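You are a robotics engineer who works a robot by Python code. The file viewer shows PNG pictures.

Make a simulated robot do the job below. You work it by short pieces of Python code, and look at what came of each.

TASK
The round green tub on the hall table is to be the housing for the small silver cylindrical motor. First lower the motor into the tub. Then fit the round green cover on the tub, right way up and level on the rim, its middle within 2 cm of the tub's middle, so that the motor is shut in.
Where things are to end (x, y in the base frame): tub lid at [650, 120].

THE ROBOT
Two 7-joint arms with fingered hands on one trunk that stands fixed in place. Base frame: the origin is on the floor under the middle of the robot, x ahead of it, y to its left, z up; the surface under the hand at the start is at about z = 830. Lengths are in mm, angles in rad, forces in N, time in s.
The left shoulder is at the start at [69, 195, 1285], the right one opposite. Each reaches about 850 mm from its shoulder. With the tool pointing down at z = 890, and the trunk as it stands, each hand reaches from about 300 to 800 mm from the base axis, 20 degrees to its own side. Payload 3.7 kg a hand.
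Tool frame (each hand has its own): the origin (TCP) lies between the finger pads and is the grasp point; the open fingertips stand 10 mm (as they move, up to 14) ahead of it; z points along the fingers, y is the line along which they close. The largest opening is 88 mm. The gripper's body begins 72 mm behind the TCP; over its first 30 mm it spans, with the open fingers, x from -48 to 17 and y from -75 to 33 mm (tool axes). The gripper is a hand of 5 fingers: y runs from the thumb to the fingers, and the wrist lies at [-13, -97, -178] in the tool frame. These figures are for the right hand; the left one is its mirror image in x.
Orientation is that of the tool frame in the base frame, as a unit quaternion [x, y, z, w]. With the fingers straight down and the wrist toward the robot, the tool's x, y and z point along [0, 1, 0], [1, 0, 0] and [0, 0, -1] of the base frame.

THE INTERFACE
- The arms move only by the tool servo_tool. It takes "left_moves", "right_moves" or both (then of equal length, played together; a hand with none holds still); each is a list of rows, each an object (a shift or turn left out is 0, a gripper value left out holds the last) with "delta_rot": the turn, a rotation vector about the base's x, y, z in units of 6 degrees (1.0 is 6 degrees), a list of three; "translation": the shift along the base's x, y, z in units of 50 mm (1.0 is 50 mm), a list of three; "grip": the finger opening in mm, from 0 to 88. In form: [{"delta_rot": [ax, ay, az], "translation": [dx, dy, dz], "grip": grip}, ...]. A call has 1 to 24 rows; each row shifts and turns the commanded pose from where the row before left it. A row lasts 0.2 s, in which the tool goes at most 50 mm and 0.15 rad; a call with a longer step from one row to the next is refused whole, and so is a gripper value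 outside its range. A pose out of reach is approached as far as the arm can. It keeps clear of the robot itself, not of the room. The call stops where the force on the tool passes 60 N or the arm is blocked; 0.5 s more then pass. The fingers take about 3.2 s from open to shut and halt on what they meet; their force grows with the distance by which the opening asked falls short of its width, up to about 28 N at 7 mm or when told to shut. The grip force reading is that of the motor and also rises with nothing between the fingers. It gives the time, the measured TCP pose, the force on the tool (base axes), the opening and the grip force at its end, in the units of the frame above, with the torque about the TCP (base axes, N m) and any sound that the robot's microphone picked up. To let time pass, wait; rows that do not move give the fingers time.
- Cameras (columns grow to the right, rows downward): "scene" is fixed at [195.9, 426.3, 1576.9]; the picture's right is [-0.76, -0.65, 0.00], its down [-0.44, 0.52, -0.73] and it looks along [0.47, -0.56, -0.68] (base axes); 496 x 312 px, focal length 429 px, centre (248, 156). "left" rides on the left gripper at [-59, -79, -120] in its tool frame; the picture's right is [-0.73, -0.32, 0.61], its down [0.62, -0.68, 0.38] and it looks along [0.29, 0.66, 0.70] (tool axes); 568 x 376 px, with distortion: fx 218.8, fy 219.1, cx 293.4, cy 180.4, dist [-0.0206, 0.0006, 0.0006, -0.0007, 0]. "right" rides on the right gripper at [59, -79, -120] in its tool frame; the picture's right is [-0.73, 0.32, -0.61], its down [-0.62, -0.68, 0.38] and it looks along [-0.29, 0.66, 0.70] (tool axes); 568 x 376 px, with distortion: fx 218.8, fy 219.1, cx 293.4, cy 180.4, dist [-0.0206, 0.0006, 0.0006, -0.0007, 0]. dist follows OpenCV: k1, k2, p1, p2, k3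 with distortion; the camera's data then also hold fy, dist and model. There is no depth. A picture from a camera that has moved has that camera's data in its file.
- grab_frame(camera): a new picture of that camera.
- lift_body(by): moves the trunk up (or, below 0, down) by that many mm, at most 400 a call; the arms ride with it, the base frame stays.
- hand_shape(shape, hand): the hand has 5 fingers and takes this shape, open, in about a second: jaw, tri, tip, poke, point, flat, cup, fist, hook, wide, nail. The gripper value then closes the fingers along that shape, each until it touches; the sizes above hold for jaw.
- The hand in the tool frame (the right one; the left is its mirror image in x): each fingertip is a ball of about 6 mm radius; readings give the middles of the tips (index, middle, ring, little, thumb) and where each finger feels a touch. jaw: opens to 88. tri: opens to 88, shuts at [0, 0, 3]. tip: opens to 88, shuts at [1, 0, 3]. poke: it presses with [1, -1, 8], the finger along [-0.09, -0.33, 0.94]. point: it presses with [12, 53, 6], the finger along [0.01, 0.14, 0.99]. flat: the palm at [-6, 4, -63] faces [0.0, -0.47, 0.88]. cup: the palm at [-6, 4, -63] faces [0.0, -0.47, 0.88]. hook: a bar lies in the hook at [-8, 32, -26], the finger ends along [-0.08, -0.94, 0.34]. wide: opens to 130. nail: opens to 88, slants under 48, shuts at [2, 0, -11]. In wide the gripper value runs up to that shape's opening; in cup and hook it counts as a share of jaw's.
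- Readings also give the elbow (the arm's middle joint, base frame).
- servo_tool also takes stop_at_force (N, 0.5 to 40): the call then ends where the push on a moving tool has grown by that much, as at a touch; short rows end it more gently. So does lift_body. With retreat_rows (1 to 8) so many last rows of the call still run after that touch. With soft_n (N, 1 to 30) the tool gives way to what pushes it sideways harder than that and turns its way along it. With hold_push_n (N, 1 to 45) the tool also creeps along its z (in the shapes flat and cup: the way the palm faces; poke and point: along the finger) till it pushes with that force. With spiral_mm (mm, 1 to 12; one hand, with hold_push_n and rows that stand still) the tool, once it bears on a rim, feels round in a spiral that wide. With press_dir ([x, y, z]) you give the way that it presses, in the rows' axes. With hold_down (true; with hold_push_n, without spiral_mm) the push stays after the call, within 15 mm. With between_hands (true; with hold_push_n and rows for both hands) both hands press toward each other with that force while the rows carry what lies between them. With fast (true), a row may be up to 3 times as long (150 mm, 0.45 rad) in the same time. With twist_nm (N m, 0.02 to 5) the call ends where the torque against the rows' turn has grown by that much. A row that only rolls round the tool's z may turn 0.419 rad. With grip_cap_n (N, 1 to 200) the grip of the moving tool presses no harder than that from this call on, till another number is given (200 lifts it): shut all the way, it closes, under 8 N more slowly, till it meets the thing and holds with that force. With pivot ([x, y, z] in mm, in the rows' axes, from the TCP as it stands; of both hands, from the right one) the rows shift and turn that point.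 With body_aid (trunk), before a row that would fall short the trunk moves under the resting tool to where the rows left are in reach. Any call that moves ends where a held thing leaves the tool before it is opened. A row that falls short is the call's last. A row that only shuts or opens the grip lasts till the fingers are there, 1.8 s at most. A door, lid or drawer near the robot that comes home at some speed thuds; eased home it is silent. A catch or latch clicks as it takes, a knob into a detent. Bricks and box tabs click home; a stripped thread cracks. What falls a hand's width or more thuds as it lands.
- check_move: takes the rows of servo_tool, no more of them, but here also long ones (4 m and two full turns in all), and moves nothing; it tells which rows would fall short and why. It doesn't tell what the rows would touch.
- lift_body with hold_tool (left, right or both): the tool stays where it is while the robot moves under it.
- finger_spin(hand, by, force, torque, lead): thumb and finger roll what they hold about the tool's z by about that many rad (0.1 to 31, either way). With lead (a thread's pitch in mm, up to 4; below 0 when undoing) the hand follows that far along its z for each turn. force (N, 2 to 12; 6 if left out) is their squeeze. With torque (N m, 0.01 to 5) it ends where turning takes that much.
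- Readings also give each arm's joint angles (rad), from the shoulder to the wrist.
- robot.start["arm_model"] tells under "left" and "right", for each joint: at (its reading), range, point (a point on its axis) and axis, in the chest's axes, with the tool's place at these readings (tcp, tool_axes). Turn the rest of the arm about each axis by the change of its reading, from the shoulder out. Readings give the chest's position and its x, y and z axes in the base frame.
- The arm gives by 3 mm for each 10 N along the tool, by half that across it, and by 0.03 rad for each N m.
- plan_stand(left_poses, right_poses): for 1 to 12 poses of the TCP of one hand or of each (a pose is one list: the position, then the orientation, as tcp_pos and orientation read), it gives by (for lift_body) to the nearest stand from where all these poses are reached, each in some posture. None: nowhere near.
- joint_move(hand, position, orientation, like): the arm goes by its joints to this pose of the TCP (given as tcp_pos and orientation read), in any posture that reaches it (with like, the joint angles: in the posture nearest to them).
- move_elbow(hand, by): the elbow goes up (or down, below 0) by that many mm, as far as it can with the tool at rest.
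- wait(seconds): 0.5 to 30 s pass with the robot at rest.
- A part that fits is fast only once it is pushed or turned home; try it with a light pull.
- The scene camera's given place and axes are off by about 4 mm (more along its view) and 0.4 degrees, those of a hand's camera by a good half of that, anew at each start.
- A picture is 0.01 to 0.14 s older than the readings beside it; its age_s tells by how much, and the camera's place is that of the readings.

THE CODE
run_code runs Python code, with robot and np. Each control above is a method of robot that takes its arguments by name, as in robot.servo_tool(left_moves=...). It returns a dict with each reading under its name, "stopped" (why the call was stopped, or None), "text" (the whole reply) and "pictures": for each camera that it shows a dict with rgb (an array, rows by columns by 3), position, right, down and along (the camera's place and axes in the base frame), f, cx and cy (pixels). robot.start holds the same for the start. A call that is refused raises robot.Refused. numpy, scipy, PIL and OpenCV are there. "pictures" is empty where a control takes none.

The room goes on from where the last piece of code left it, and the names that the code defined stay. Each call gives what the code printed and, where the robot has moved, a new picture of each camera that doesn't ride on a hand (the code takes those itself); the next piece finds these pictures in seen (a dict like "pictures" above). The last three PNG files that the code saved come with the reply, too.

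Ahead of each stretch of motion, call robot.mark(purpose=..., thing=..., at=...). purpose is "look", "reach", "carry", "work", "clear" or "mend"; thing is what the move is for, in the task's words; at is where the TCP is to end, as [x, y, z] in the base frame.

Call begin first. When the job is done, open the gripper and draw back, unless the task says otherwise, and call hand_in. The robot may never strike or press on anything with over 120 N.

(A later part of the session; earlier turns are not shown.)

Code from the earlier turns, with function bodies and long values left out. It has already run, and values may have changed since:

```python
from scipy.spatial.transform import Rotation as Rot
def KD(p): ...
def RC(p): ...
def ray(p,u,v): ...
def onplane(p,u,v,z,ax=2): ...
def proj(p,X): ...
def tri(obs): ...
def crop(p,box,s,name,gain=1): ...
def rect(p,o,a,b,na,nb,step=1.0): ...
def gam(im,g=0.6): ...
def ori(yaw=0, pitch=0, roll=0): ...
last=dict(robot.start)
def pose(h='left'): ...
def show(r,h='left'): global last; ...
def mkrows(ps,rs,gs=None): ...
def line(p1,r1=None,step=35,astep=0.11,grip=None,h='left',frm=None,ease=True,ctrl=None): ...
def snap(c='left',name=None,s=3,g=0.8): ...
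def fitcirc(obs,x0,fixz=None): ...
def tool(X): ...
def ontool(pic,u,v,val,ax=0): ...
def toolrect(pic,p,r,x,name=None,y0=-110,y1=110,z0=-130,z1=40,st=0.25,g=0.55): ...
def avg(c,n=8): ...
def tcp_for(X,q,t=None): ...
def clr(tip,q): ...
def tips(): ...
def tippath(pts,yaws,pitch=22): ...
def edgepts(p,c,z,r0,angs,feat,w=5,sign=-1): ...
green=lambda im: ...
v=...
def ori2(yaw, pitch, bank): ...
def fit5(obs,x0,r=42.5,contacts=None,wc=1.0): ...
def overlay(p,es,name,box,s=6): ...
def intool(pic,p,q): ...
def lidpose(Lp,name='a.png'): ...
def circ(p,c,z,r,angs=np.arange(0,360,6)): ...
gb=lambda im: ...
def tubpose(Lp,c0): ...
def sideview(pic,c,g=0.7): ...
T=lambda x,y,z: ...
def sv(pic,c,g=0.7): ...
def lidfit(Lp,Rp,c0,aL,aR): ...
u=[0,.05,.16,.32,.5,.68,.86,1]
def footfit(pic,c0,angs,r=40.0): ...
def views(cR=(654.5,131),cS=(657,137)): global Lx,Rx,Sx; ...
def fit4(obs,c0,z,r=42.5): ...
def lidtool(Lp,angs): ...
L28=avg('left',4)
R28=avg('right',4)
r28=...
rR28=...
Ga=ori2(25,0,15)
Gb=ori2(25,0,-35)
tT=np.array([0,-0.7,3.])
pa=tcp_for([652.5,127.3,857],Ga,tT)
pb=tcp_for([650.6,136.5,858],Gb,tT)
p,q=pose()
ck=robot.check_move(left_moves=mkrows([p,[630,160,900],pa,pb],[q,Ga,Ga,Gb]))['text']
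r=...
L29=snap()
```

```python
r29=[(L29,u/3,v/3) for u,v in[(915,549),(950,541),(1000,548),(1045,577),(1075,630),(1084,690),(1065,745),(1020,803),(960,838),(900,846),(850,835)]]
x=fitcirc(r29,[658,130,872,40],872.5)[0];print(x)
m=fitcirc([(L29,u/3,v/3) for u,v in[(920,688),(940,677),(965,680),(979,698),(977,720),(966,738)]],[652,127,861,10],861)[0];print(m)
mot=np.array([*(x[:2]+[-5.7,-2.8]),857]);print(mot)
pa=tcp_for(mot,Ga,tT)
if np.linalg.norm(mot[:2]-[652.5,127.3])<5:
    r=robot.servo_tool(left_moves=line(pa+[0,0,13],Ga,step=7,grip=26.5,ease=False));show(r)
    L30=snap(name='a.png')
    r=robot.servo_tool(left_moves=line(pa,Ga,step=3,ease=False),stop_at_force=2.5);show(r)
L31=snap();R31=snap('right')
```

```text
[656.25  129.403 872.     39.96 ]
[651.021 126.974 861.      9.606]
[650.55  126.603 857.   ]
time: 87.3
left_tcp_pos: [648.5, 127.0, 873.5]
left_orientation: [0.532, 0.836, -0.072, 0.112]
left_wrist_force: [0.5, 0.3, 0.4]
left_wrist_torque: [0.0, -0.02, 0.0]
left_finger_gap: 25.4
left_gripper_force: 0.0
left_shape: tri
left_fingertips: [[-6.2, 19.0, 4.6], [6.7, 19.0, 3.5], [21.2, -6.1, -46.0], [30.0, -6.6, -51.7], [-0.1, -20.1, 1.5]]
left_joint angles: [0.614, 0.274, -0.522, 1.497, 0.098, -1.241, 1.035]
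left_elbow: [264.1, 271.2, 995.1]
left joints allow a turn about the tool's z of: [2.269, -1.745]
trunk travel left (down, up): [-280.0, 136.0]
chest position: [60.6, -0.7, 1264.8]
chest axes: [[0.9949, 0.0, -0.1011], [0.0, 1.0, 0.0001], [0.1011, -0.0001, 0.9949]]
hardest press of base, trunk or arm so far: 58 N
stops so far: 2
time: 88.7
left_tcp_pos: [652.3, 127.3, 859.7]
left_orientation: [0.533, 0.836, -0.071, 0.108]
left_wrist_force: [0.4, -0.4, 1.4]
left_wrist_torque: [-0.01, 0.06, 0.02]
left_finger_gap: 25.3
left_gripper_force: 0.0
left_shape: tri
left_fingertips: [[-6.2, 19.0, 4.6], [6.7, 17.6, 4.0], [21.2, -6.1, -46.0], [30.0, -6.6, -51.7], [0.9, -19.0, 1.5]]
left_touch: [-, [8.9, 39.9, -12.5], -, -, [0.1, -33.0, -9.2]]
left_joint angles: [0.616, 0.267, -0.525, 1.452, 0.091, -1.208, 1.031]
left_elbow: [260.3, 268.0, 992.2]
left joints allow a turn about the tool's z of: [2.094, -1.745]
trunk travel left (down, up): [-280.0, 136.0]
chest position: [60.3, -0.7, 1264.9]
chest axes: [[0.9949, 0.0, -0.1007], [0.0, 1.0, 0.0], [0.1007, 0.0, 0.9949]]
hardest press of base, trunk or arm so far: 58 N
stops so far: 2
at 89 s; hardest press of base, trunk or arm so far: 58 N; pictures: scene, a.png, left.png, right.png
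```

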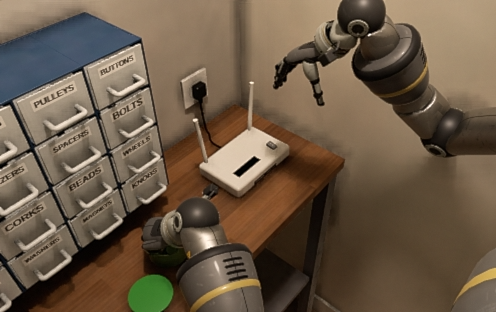

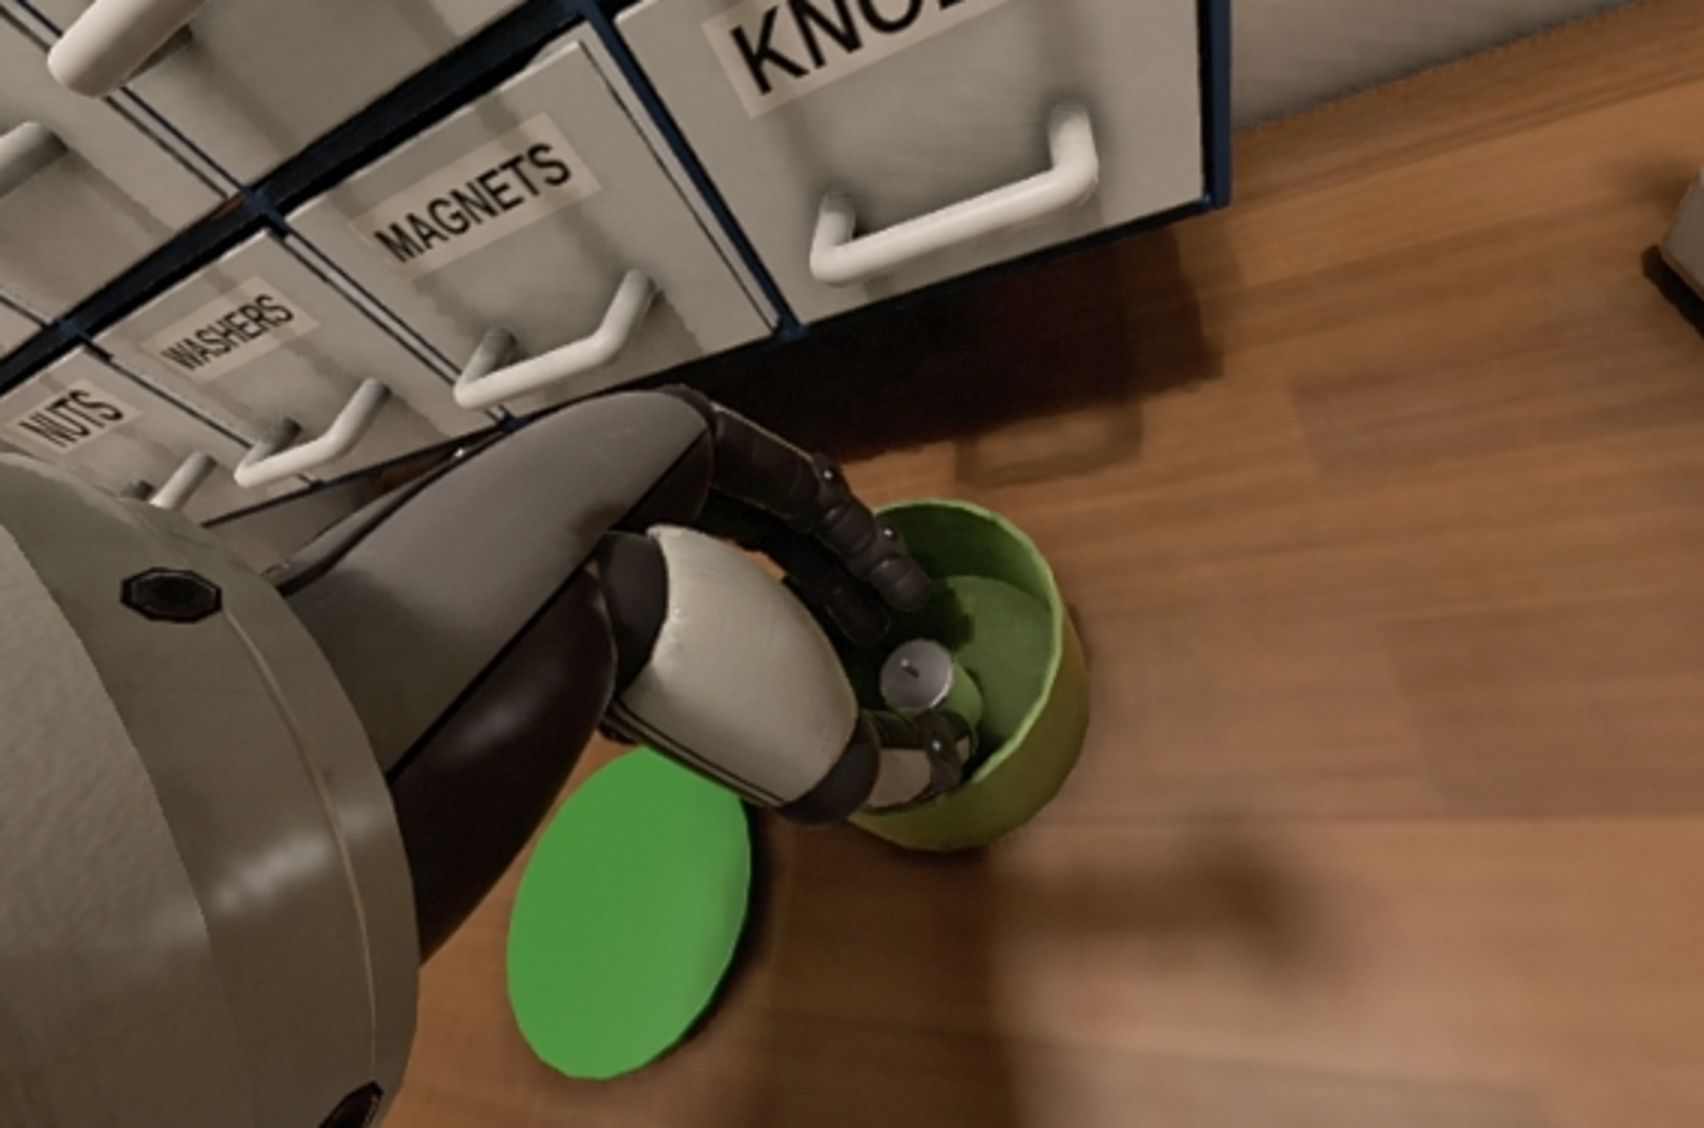

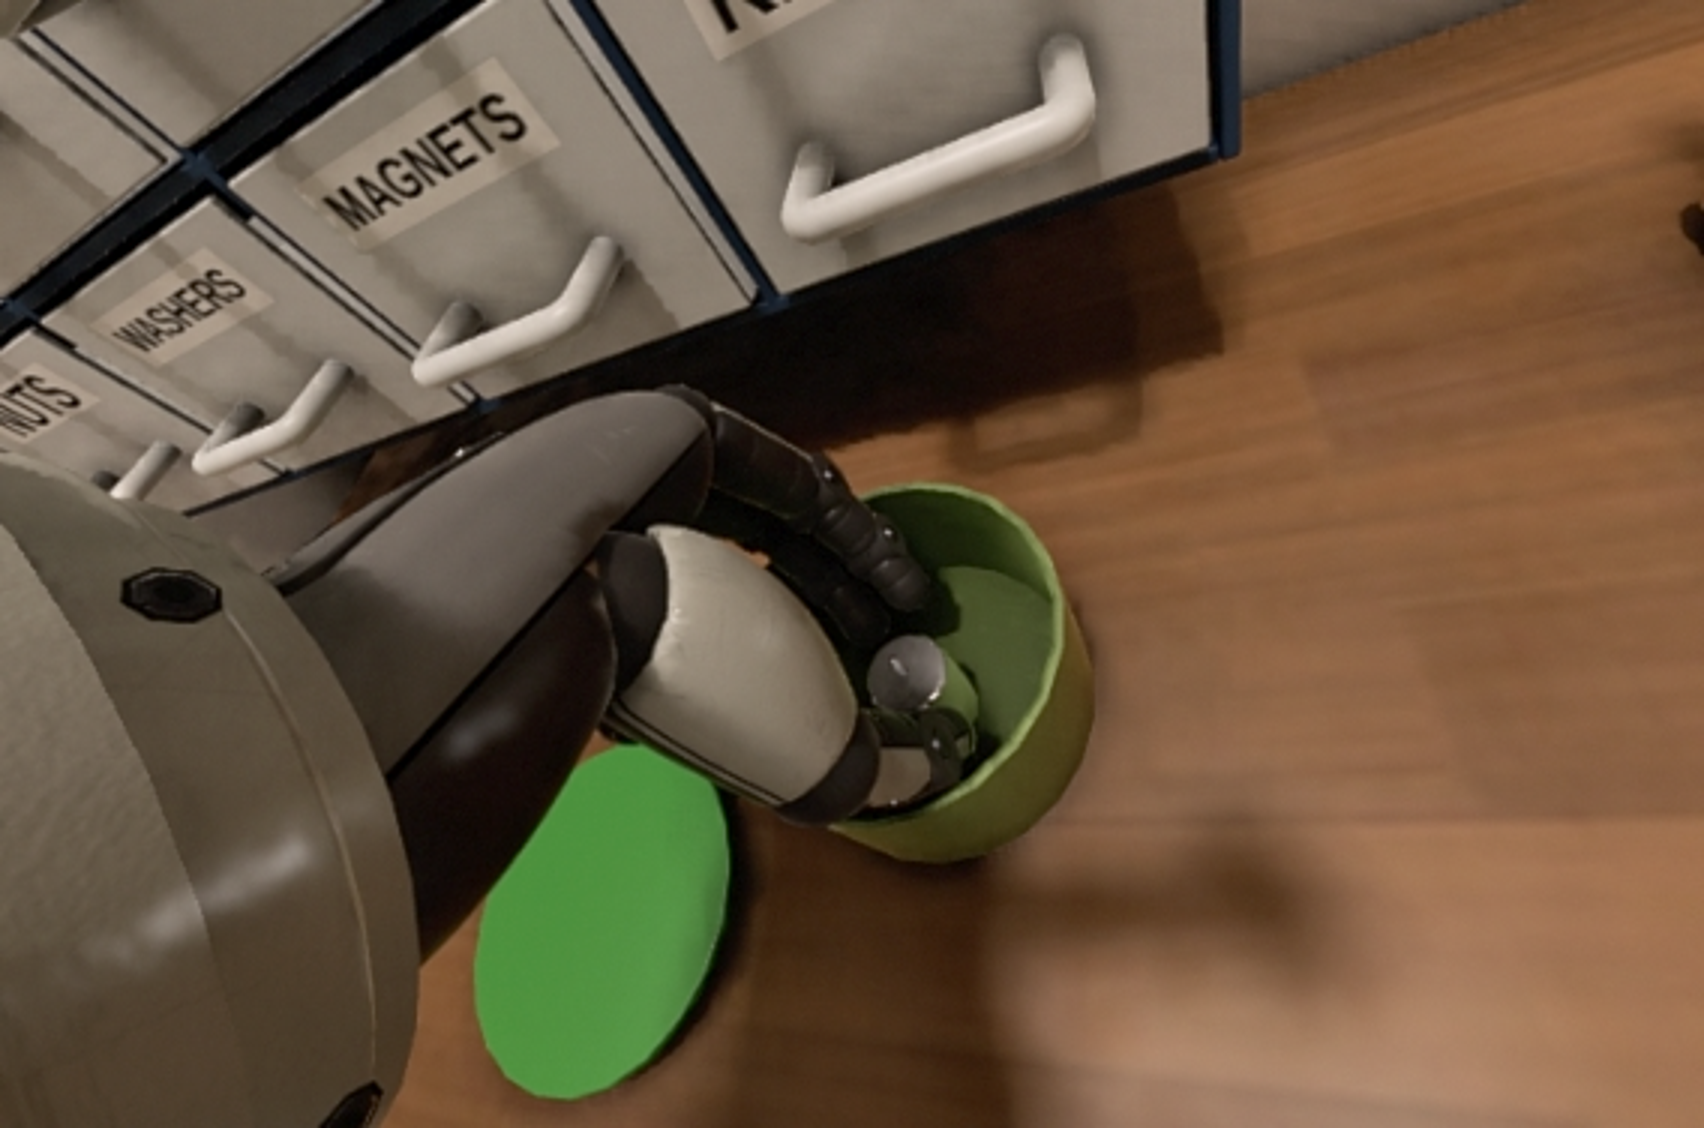

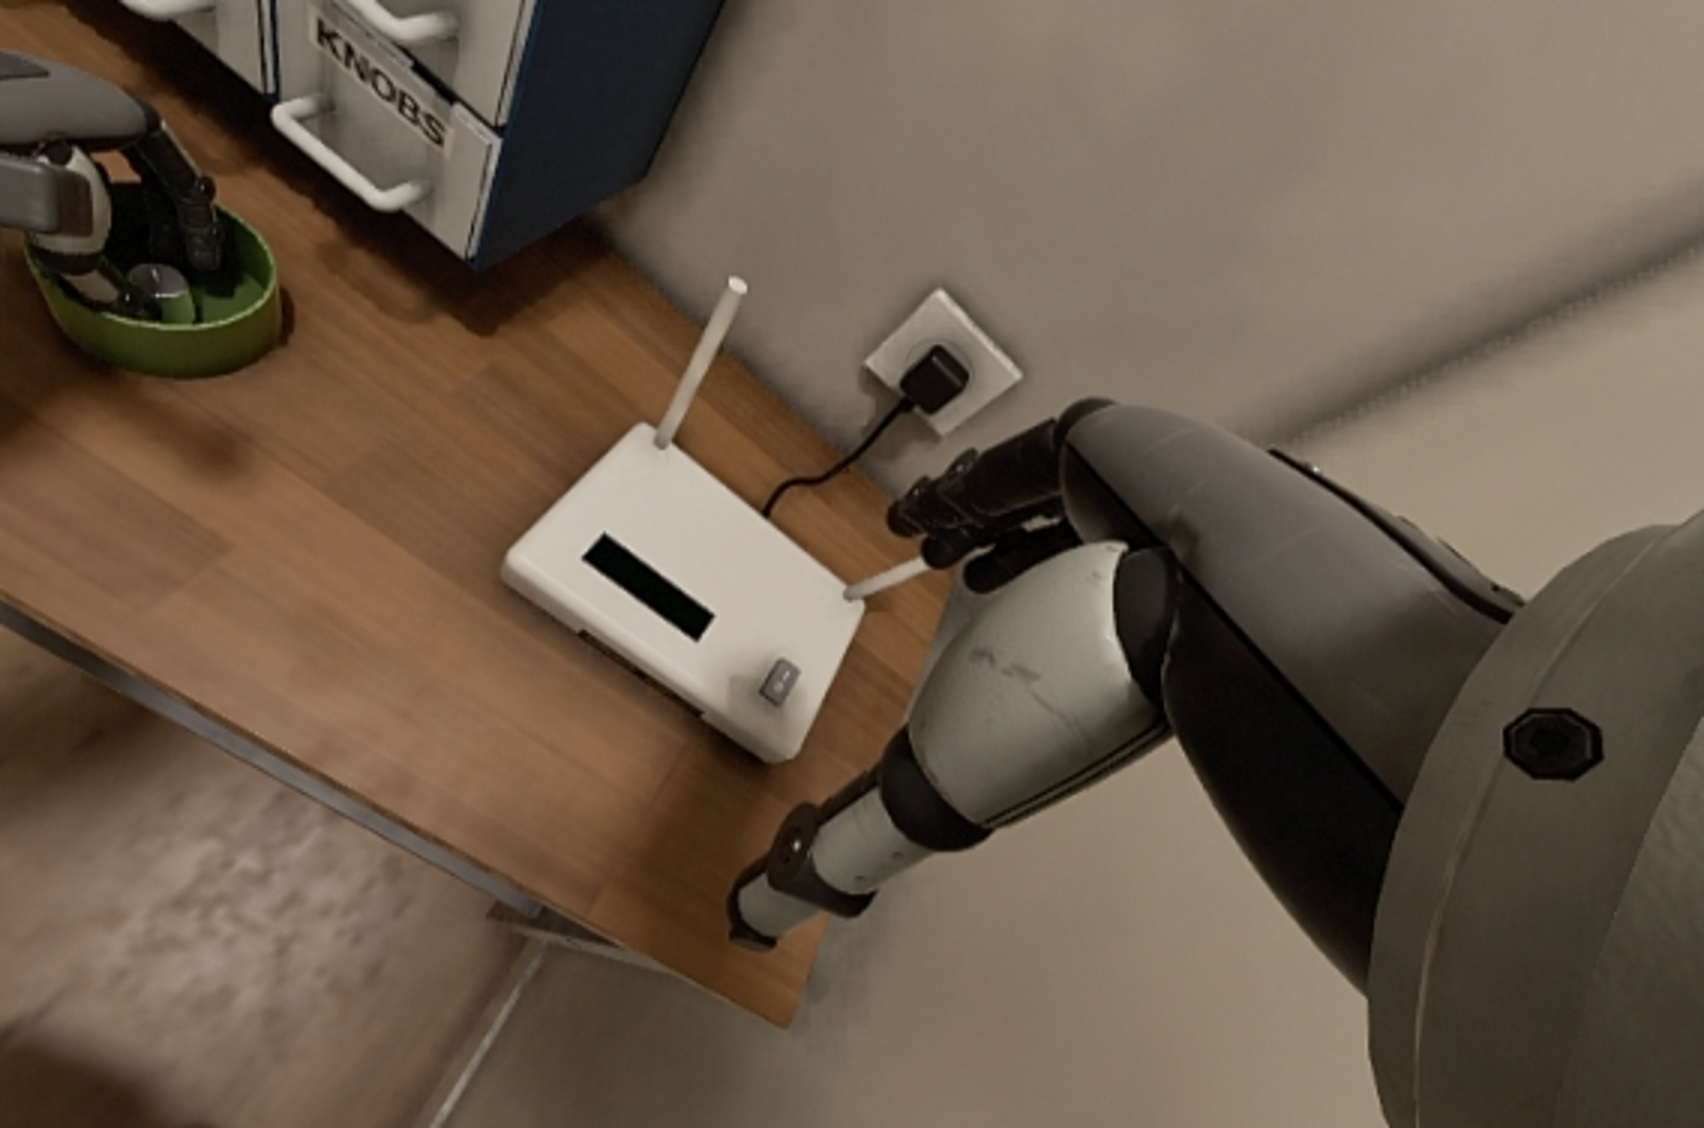

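```python
r=robot.servo_tool(left_moves=[{**T(0,0,-1),'grip':20},{'grip':10},{}],grip_cap_n=7);show(r)
L32=avg('left',3);crop(L32,(250,140,390,310),6,'a.png',2);R32=avg('right',3);crop(R32,(0,40,120,150),8,'b.png',2)
```

```text
time: 89.8
left_tcp_pos: [652.4, 127.0, 857.9]
left_orientation: [0.533, 0.836, -0.071, 0.107]
left_wrist_force: [-0.3, 1.2, 0.1]
left_mean force: [0.04, -0.02, -0.03]
left_wrist_torque: [0.0, 0.0, 0.04]
left_finger_gap: 16.4
left_gripper_force: 4.7
left_shape: tri
left_fingertips: [[-6.5, 13.2, 3.3], [7.3, 14.4, 3.2], [20.9, -6.3, -49.7], [29.8, -7.1, -55.5], [0.2, -14.6, 2.0]]
left_touch: [[-5.1, 8.9, 2.5], [6.7, 9.6, 3.0], -, -, [0.7, -8.4, 2.5]]
left_joint angles: [0.614, 0.265, -0.525, 1.449, 0.089, -1.204, 1.031]
left_elbow: [262.4, 268.6, 988.5]
left joints allow a turn about the tool's z of: [2.269, -1.745]
trunk travel left (down, up): [-280.0, 136.0]
chest position: [60.7, -0.6, 1264.8]
chest axes: [[0.9949, 0.0, -0.1011], [0.0, 1.0, 0.0], [0.1011, 0.0, 0.9949]]
hardest press of base, trunk or arm so far: 58 N
stops so far: 2
at 90 s; hardest press of base, trunk or arm so far: 58 N; pictures: scene, a.png, b.png
```

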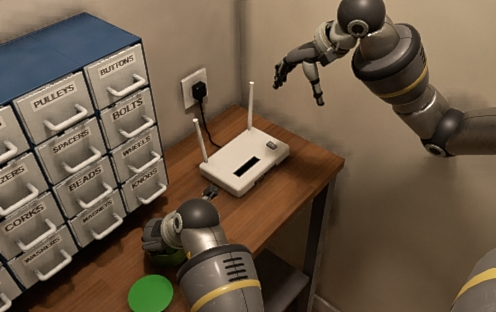

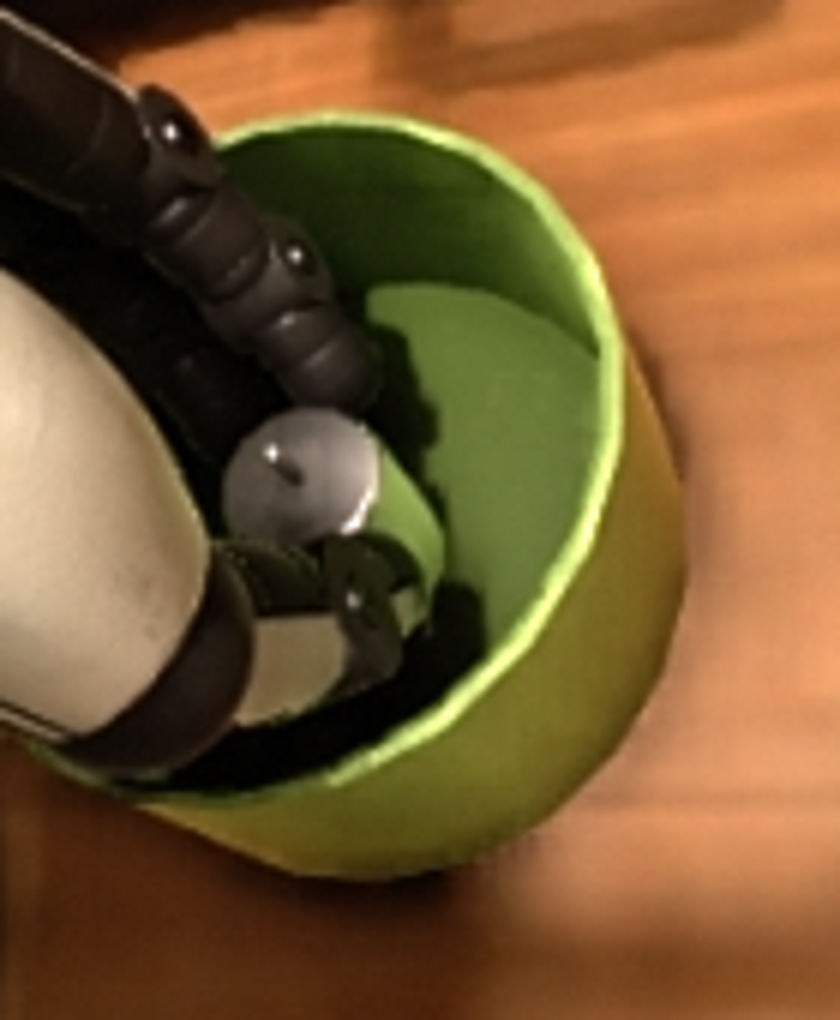

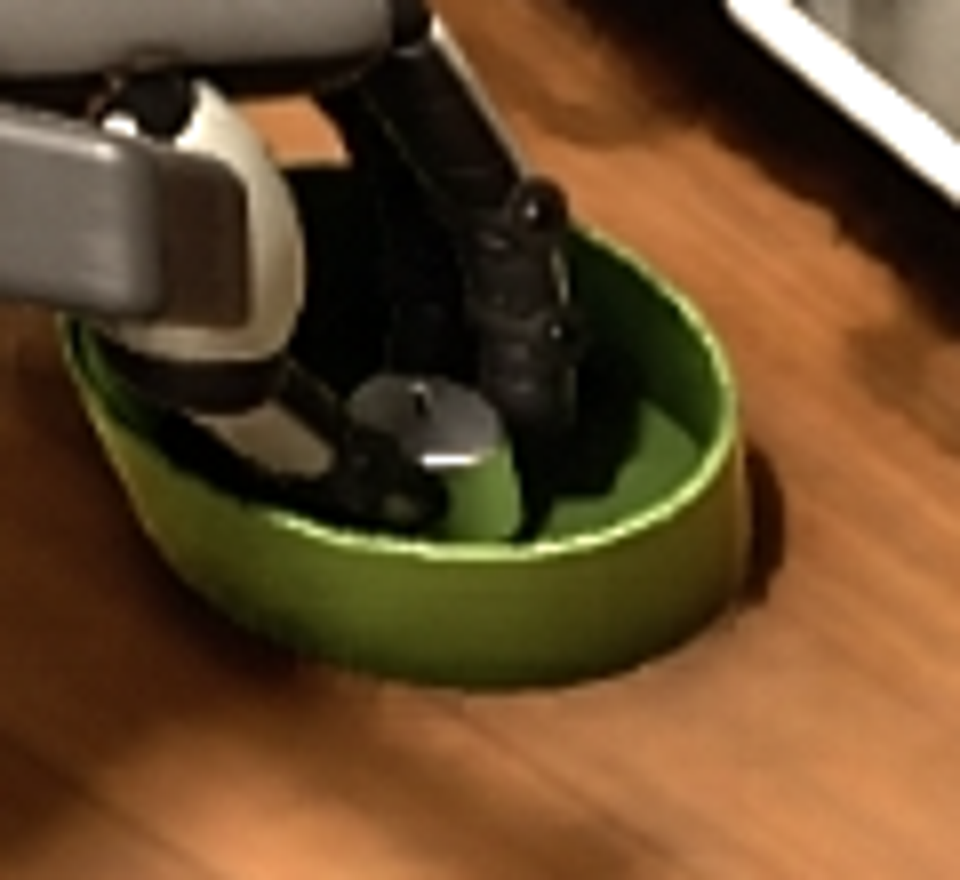

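```python
p,q=pose();tT=np.array([0.5,0,2.7]);g0=p+q.apply(tT)
ax=np.array([np.cos(np.radians(25)),np.sin(np.radians(25)),0]);lat=np.array([-ax[1],ax[0],0])
ang=np.array([0,1,6,13,20,27,34,41,47,50]);dz=[0,4,6,6.5,6.5,6,5.5,4.5,3.5,3]
rs=[Rot.from_rotvec(ax*np.radians(a))*q for a in ang]
ps=[g0+lat*8*a/50+[0,0,z]-r_.apply(tT) for a,z,r_ in zip(ang,dz,rs)]
rows=mkrows(ps,rs);ck=robot.check_move(left_moves=rows)['text'];print(ck,(rs[-1]*Gb.inv()).magnitude())
if 'every row' in ck:
    robot.mark(purpose='mend',thing='motor',at=[float(v) for v in ps[-1]])
    r=robot.servo_tool(left_moves=rows);show(r)
L33=snap();R33=avg('right',3);crop(R33,(0,40,120,150),8,'b.png',2);S33=avg('scene',4);crop(S33,(120,190,220,290),10,'c.png',2)
```

```text
every row is in reach
left fingertips at the last pose, as now bent (base frame): [[664.0, 135.0, 854.0], [660.0, 146.0, 862.0], [650.0, 120.0, 915.0], [647.0, 123.0, 924.0], [637.0, 128.0, 859.0]] 0.0064256564802241695
time: 92.0
left_tcp_pos: [650.7, 133.0, 861.2]
left_orientation: [0.513, 0.803, 0.161, -0.256]
left_wrist_force: [0.0, 0.4, -0.5]
left_wrist_torque: [0.01, 0.0, 0.01]
left_finger_gap: 14.6
left_gripper_force: 5.3
left_shape: tri
left_fingertips: [[-6.9, 12.5, 3.2], [8.1, 13.4, 4.4], [21.0, -5.1, -53.4], [31.8, -4.6, -58.7], [0.0, -13.0, 3.0]]
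left_touch: [[-5.0, 8.0, 2.4], [6.0, 10.7, 4.2], -, -, [0.7, -9.9, 2.2]]
left_joint angles: [0.951, -0.003, -0.859, 0.859, -0.244, -1.635, 0.836]
left_elbow: [342.1, 170.2, 1056.3]
left joints allow a turn about the tool's z of: [1.571, -0.349]
trunk travel left (down, up): [-280.0, 136.0]
chest position: [60.7, -0.7, 1264.8]
chest axes: [[0.9949, 0.0, -0.1012], [0.0, 1.0, 0.0001], [0.1012, -0.0001, 0.9949]]
hardest press of base, trunk or arm so far: 58 N
stops so far: 2
at 92 s; hardest press of base, trunk or arm so far: 58 N; pictures: scene, left.png, b.png, c.png
```

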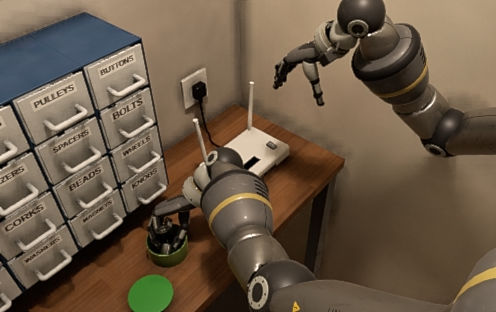

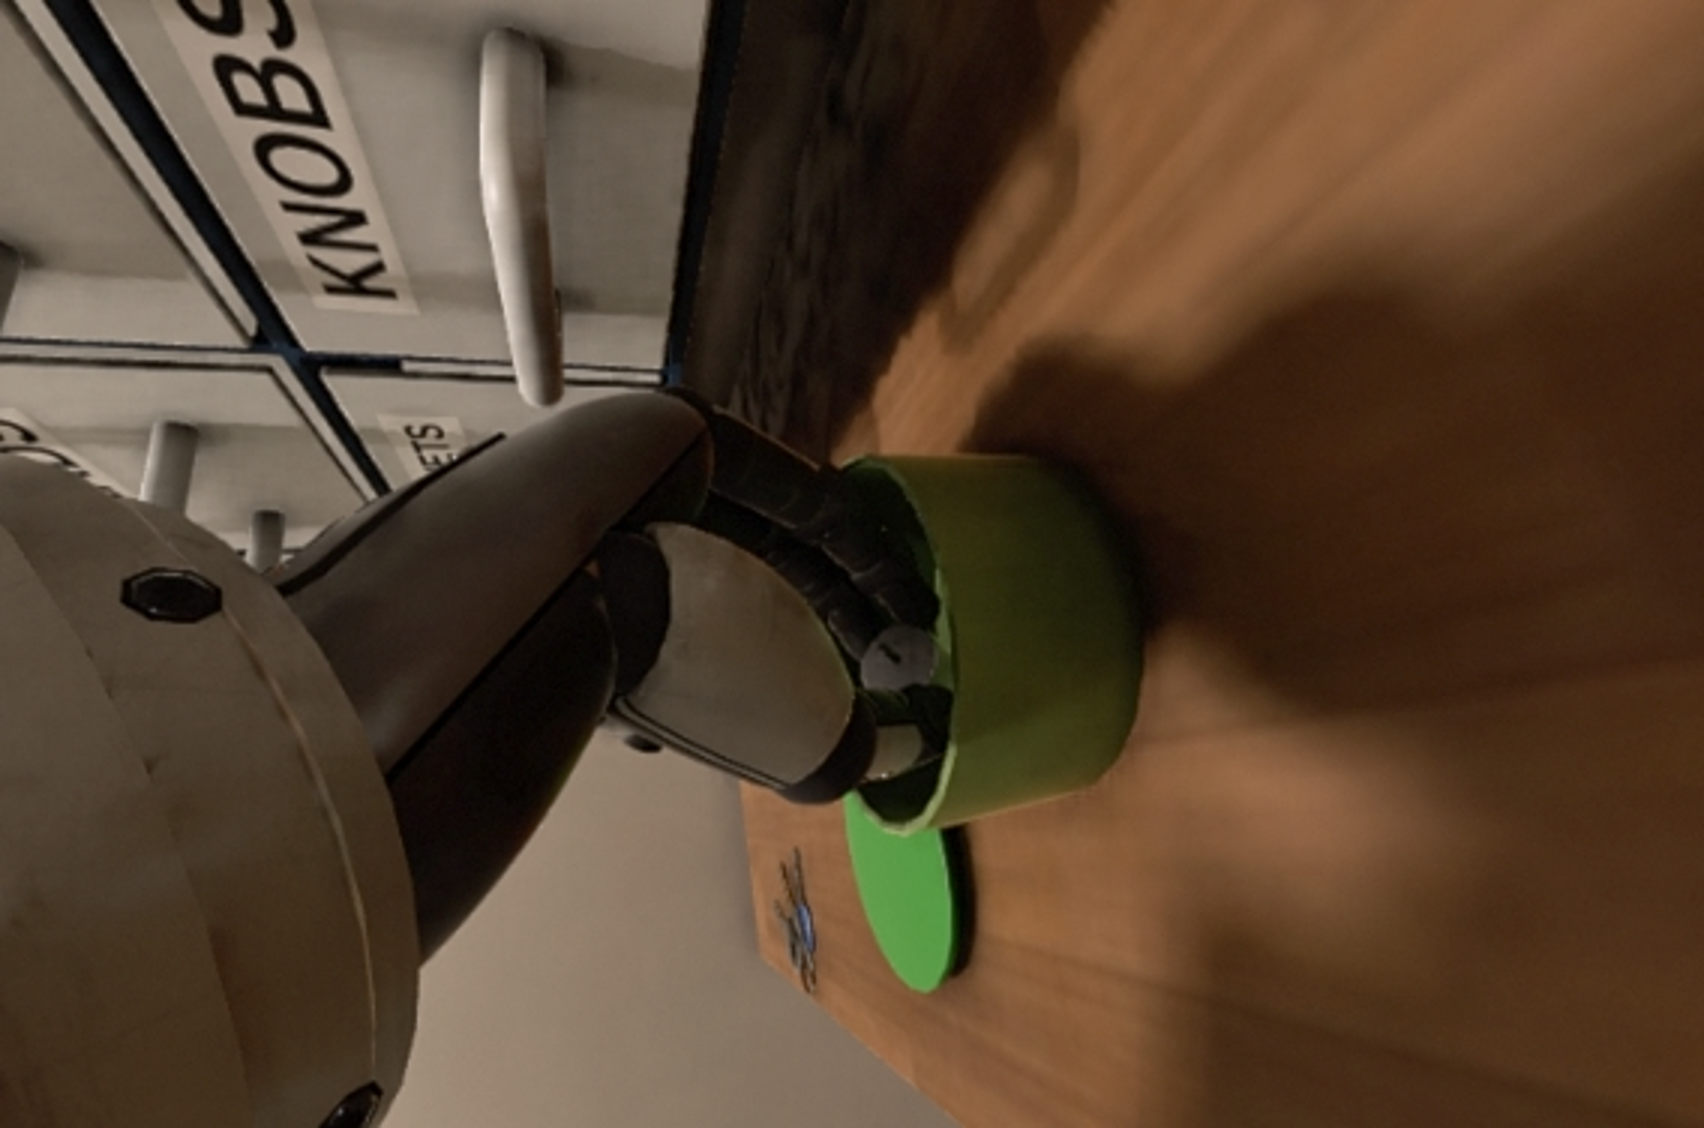

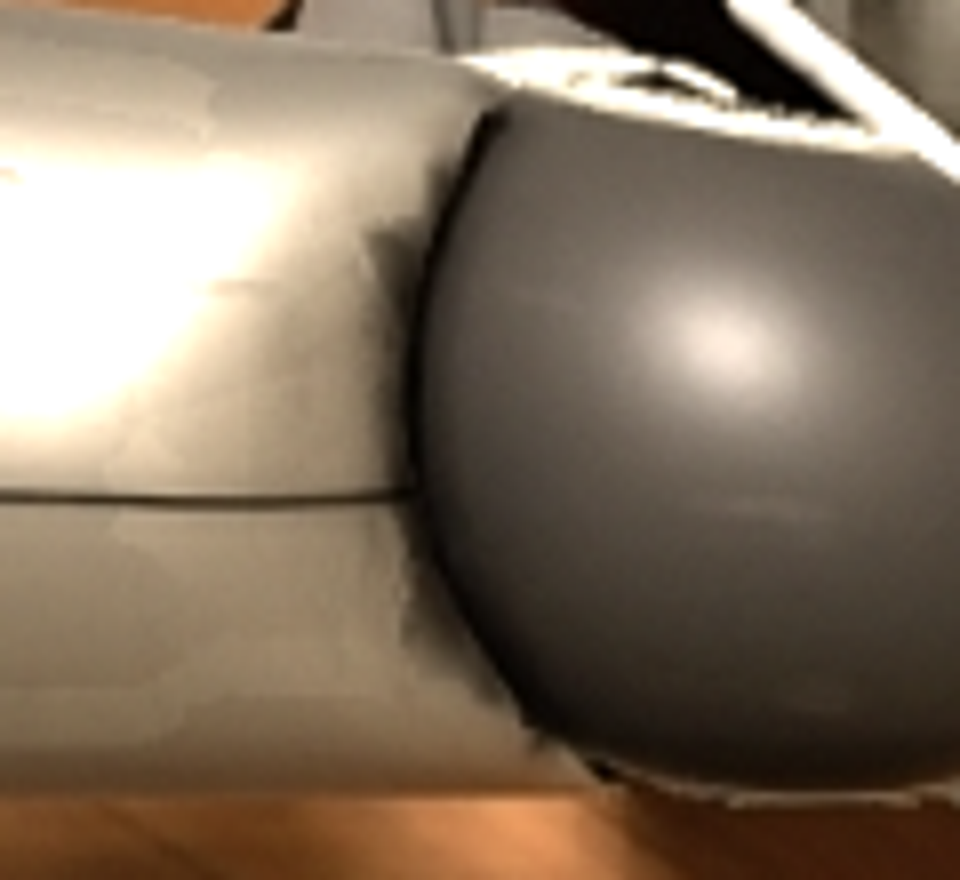

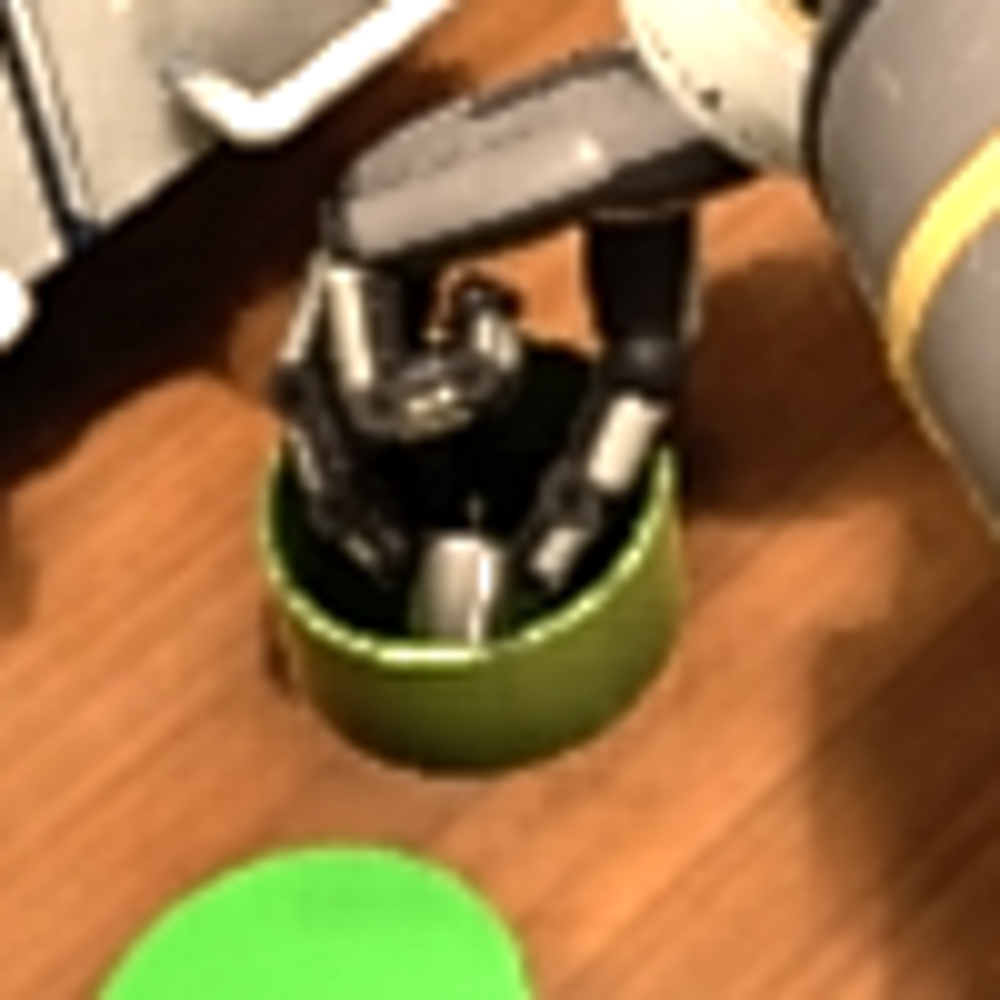

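```python
r=robot.servo_tool(left_moves=[T(0,0,-2)]*2,stop_at_force=2);show(r)
r=robot.servo_tool(left_moves=[{'grip':27}]);show(r)
L34=snap();S34=avg('scene',4);crop(S34,(120,190,220,290),10,'c.png',2.5)
```

```text
time: 92.9
left_tcp_pos: [649.1, 133.1, 856.8]
left_orientation: [0.513, 0.804, 0.16, -0.256]
left_wrist_force: [0.1, -0.2, -0.9]
left_wrist_torque: [-0.03, -0.03, -0.03]
left_finger_gap: 14.6
left_gripper_force: 4.4
left_shape: tri
left_fingertips: [[-6.9, 12.5, 3.2], [8.1, 13.4, 4.4], [21.0, -5.1, -53.4], [31.8, -4.6, -58.7], [0.0, -13.0, 3.0]]
left_touch: [[-4.9, 8.3, 2.4], [5.6, 9.8, 4.6], -, -, [0.9, -8.7, 1.9]]
left_joint angles: [0.946, -0.005, -0.86, 0.857, -0.246, -1.628, 0.843]
left_elbow: [339.7, 166.9, 1058.1]
left joints allow a turn about the tool's z of: [1.571, -0.349]
trunk travel left (down, up): [-280.0, 136.0]
chest position: [60.6, -0.5, 1264.8]
chest axes: [[0.9949, 0.0, -0.1011], [0.0, 1.0, -0.0001], [0.1011, 0.0001, 0.9949]]
hardest press of base, trunk or arm so far: 58 N
stops so far: 2
time: 94.6
left_tcp_pos: [649.4, 132.9, 857.8]
left_orientation: [0.512, 0.804, 0.161, -0.255]
left_wrist_force: [-0.4, 0.7, 2.8]
left_mean force: [0.24, 0.2, 1.04]
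left_wrist_torque: [-0.02, -0.03, 0.03]
left_finger_gap: 24.9
left_gripper_force: 0.1
left_shape: tri
left_fingertips: [[-6.7, 19.9, 3.9], [7.4, 17.1, 2.6], [21.0, -7.3, -47.3], [30.3, -6.6, -52.5], [-0.2, -17.7, 2.1]]
left_touch: [[-11.7, 35.8, -23.3], [6.6, 39.2, -11.3], -, -, [-2.0, -33.7, -15.3]]
left_joint angles: [0.946, -0.003, -0.859, 0.859, -0.246, -1.63, 0.843]
left_elbow: [339.7, 166.9, 1058.1]
left joints allow a turn about the tool's z of: [1.571, -0.349]
trunk travel left (down, up): [-280.0, 136.0]
chest position: [60.4, -0.6, 1264.9]
chest axes: [[0.9949, 0.0, -0.1009], [0.0, 1.0, 0.0], [0.1009, 0.0, 0.9949]]
hardest press of base, trunk or arm so far: 58 N
stops so far: 2
at 95 s; hardest press of base, trunk or arm so far: 58 N; pictures: scene, left.png, c.png
```

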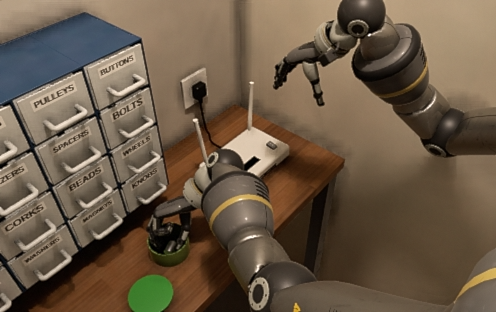

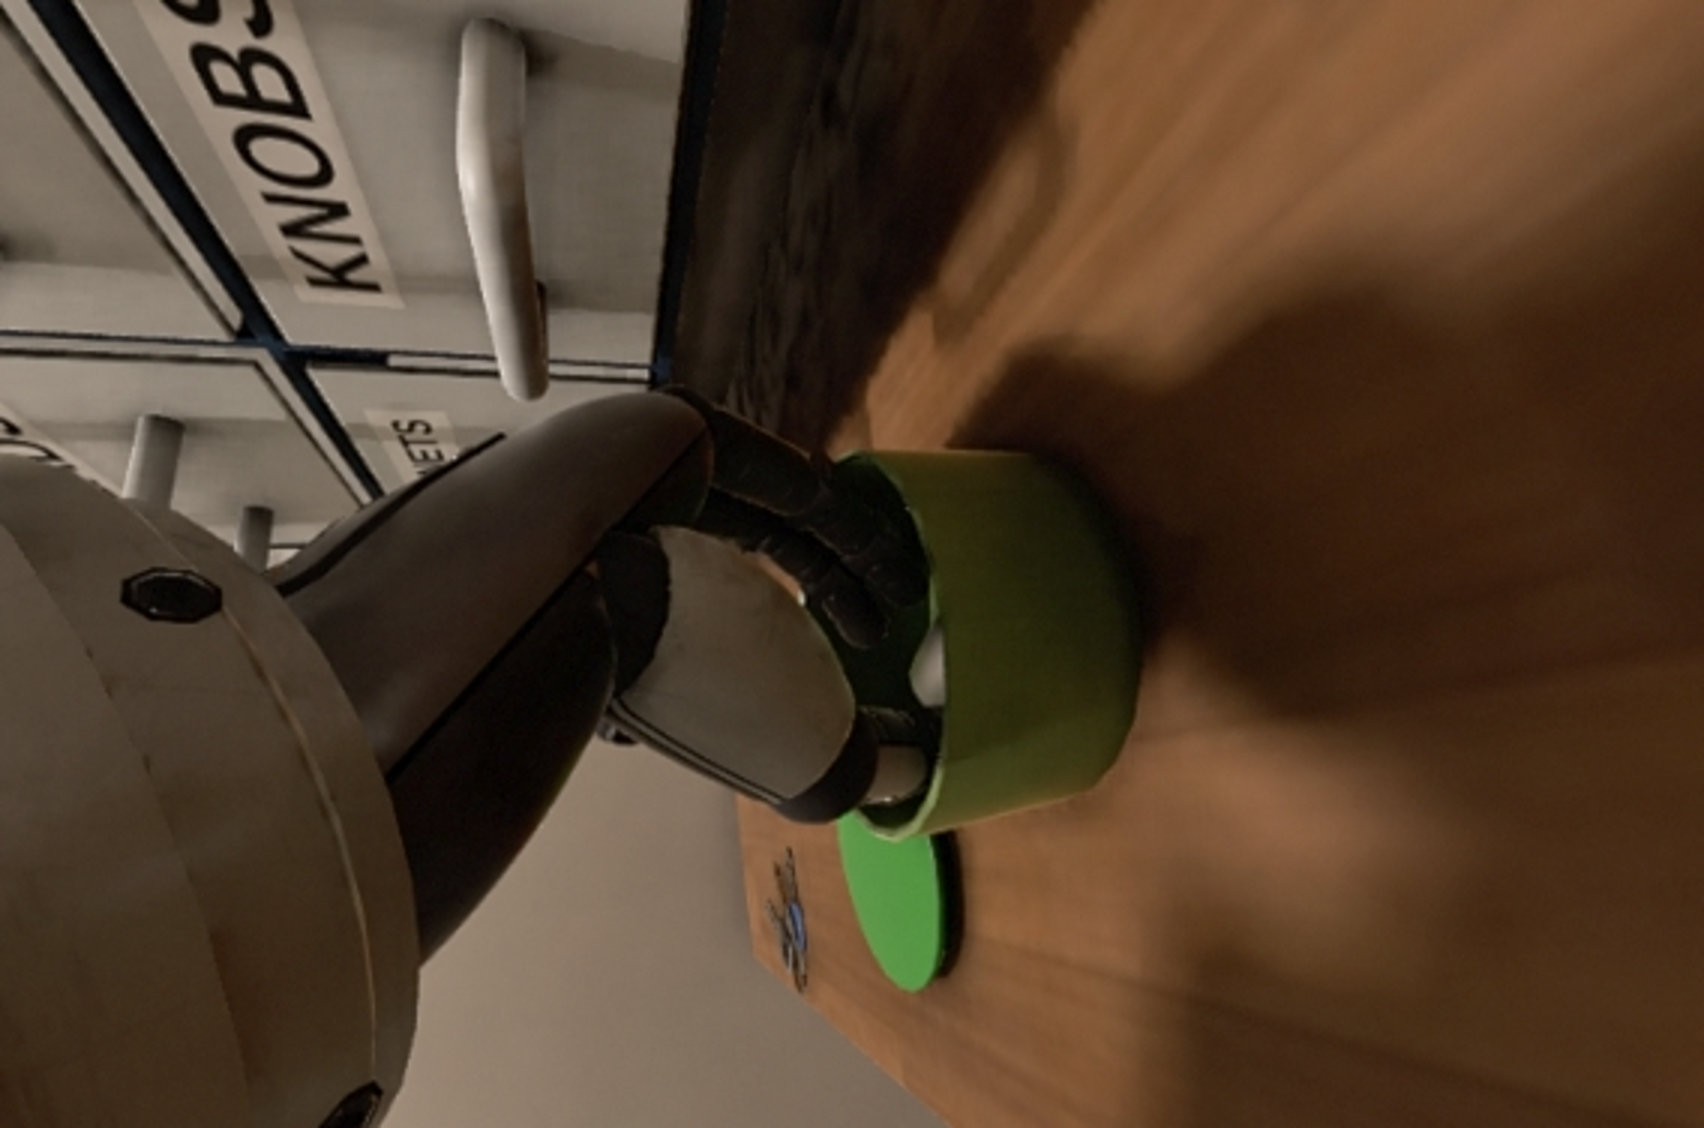

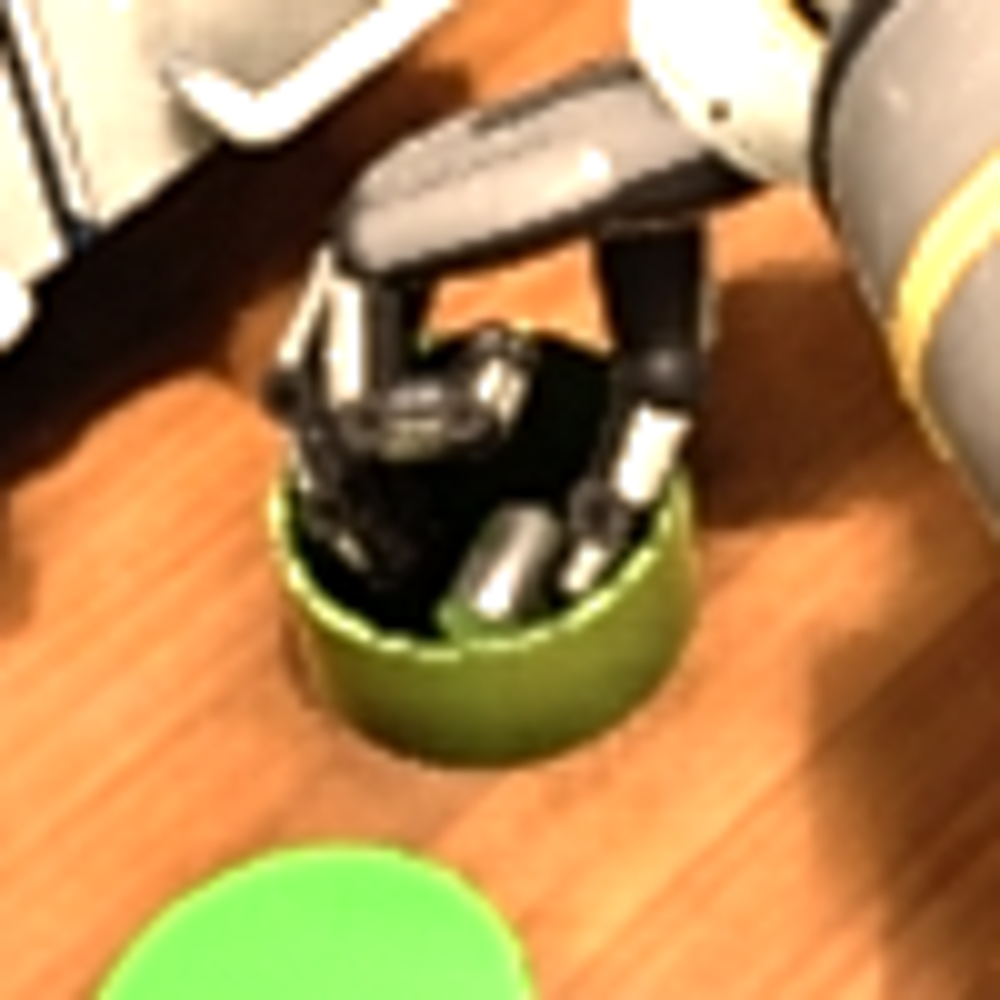

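```python
L=avg('left',4);S=avg('scene',6);R=avg('right',4)
crop(L,(0,0,568,376),2,'a.png',1.5)
print(proj(S,[654,127,872]),proj(S,[605,222,839]))
u,v=proj(S,[640,160,860])
crop(S,(int(u-70),int(v-60),int(u+70),int(v+60)),7,'b.png',1.3)
crop(R,(0,20,140,150),7,'c.png',1.3)
p,q=pose();print(q.as_matrix());print(tips())
for t in last['left_touch']:
    print(t, None if t is None or isinstance(t,str) else p+q.apply(t))
```

```text
[[170.642 235.84 ]] [[152.754 291.429]]
Traceback (most recent call last):
  File "code68", line 4, in <module>
    u,v=proj(S,[640,160,860])
    ^^^
ValueError: not enough values to unpack (expected 2, got 1)
at 95 s; hardest press of base, trunk or arm so far: 58 N; pictures: a.png
```

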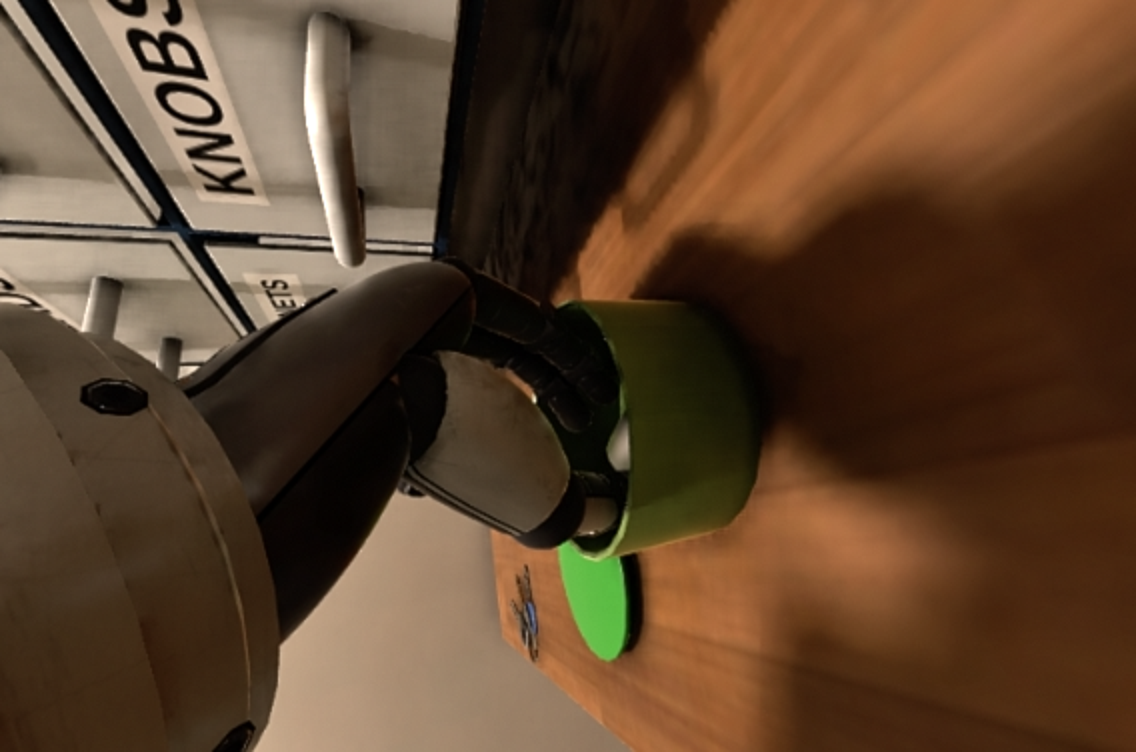

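```python
u,v=proj(S,[640,160,860])[0]
crop(S,(int(u-70),int(v-70),int(u+70),min(312,int(v+60))),7,'b.png',1.3)
crop(R,(0,20,140,150),7,'c.png',1.3)
p,q=pose();print(q.as_matrix());print(tips())
for t in last['left_touch']:
    print(t, None if t is None or isinstance(t,str) else p+q.apply(t))
```

```text
[[-0.345  0.906 -0.245]
 [ 0.742  0.424  0.52 ]
 [ 0.575 -0.002 -0.818]]
[[668.784 138.39  850.712]
 [661.697 146.983 859.891]
 [647.138 120.772 908.588]
 [645.836 125.259 918.189]
 [632.92  126.347 856.007]]
[-11.7, 35.8, -23.3] [691.585 127.266 870.05 ]
[6.6, 39.2, -11.3] [685.402 148.52  870.752]
None None
None None
[-2.0, -33.7, -15.3] [623.316 109.182 869.241]
at 95 s; hardest press of base, trunk or arm so far: 58 N; pictures: b.png, c.png
```

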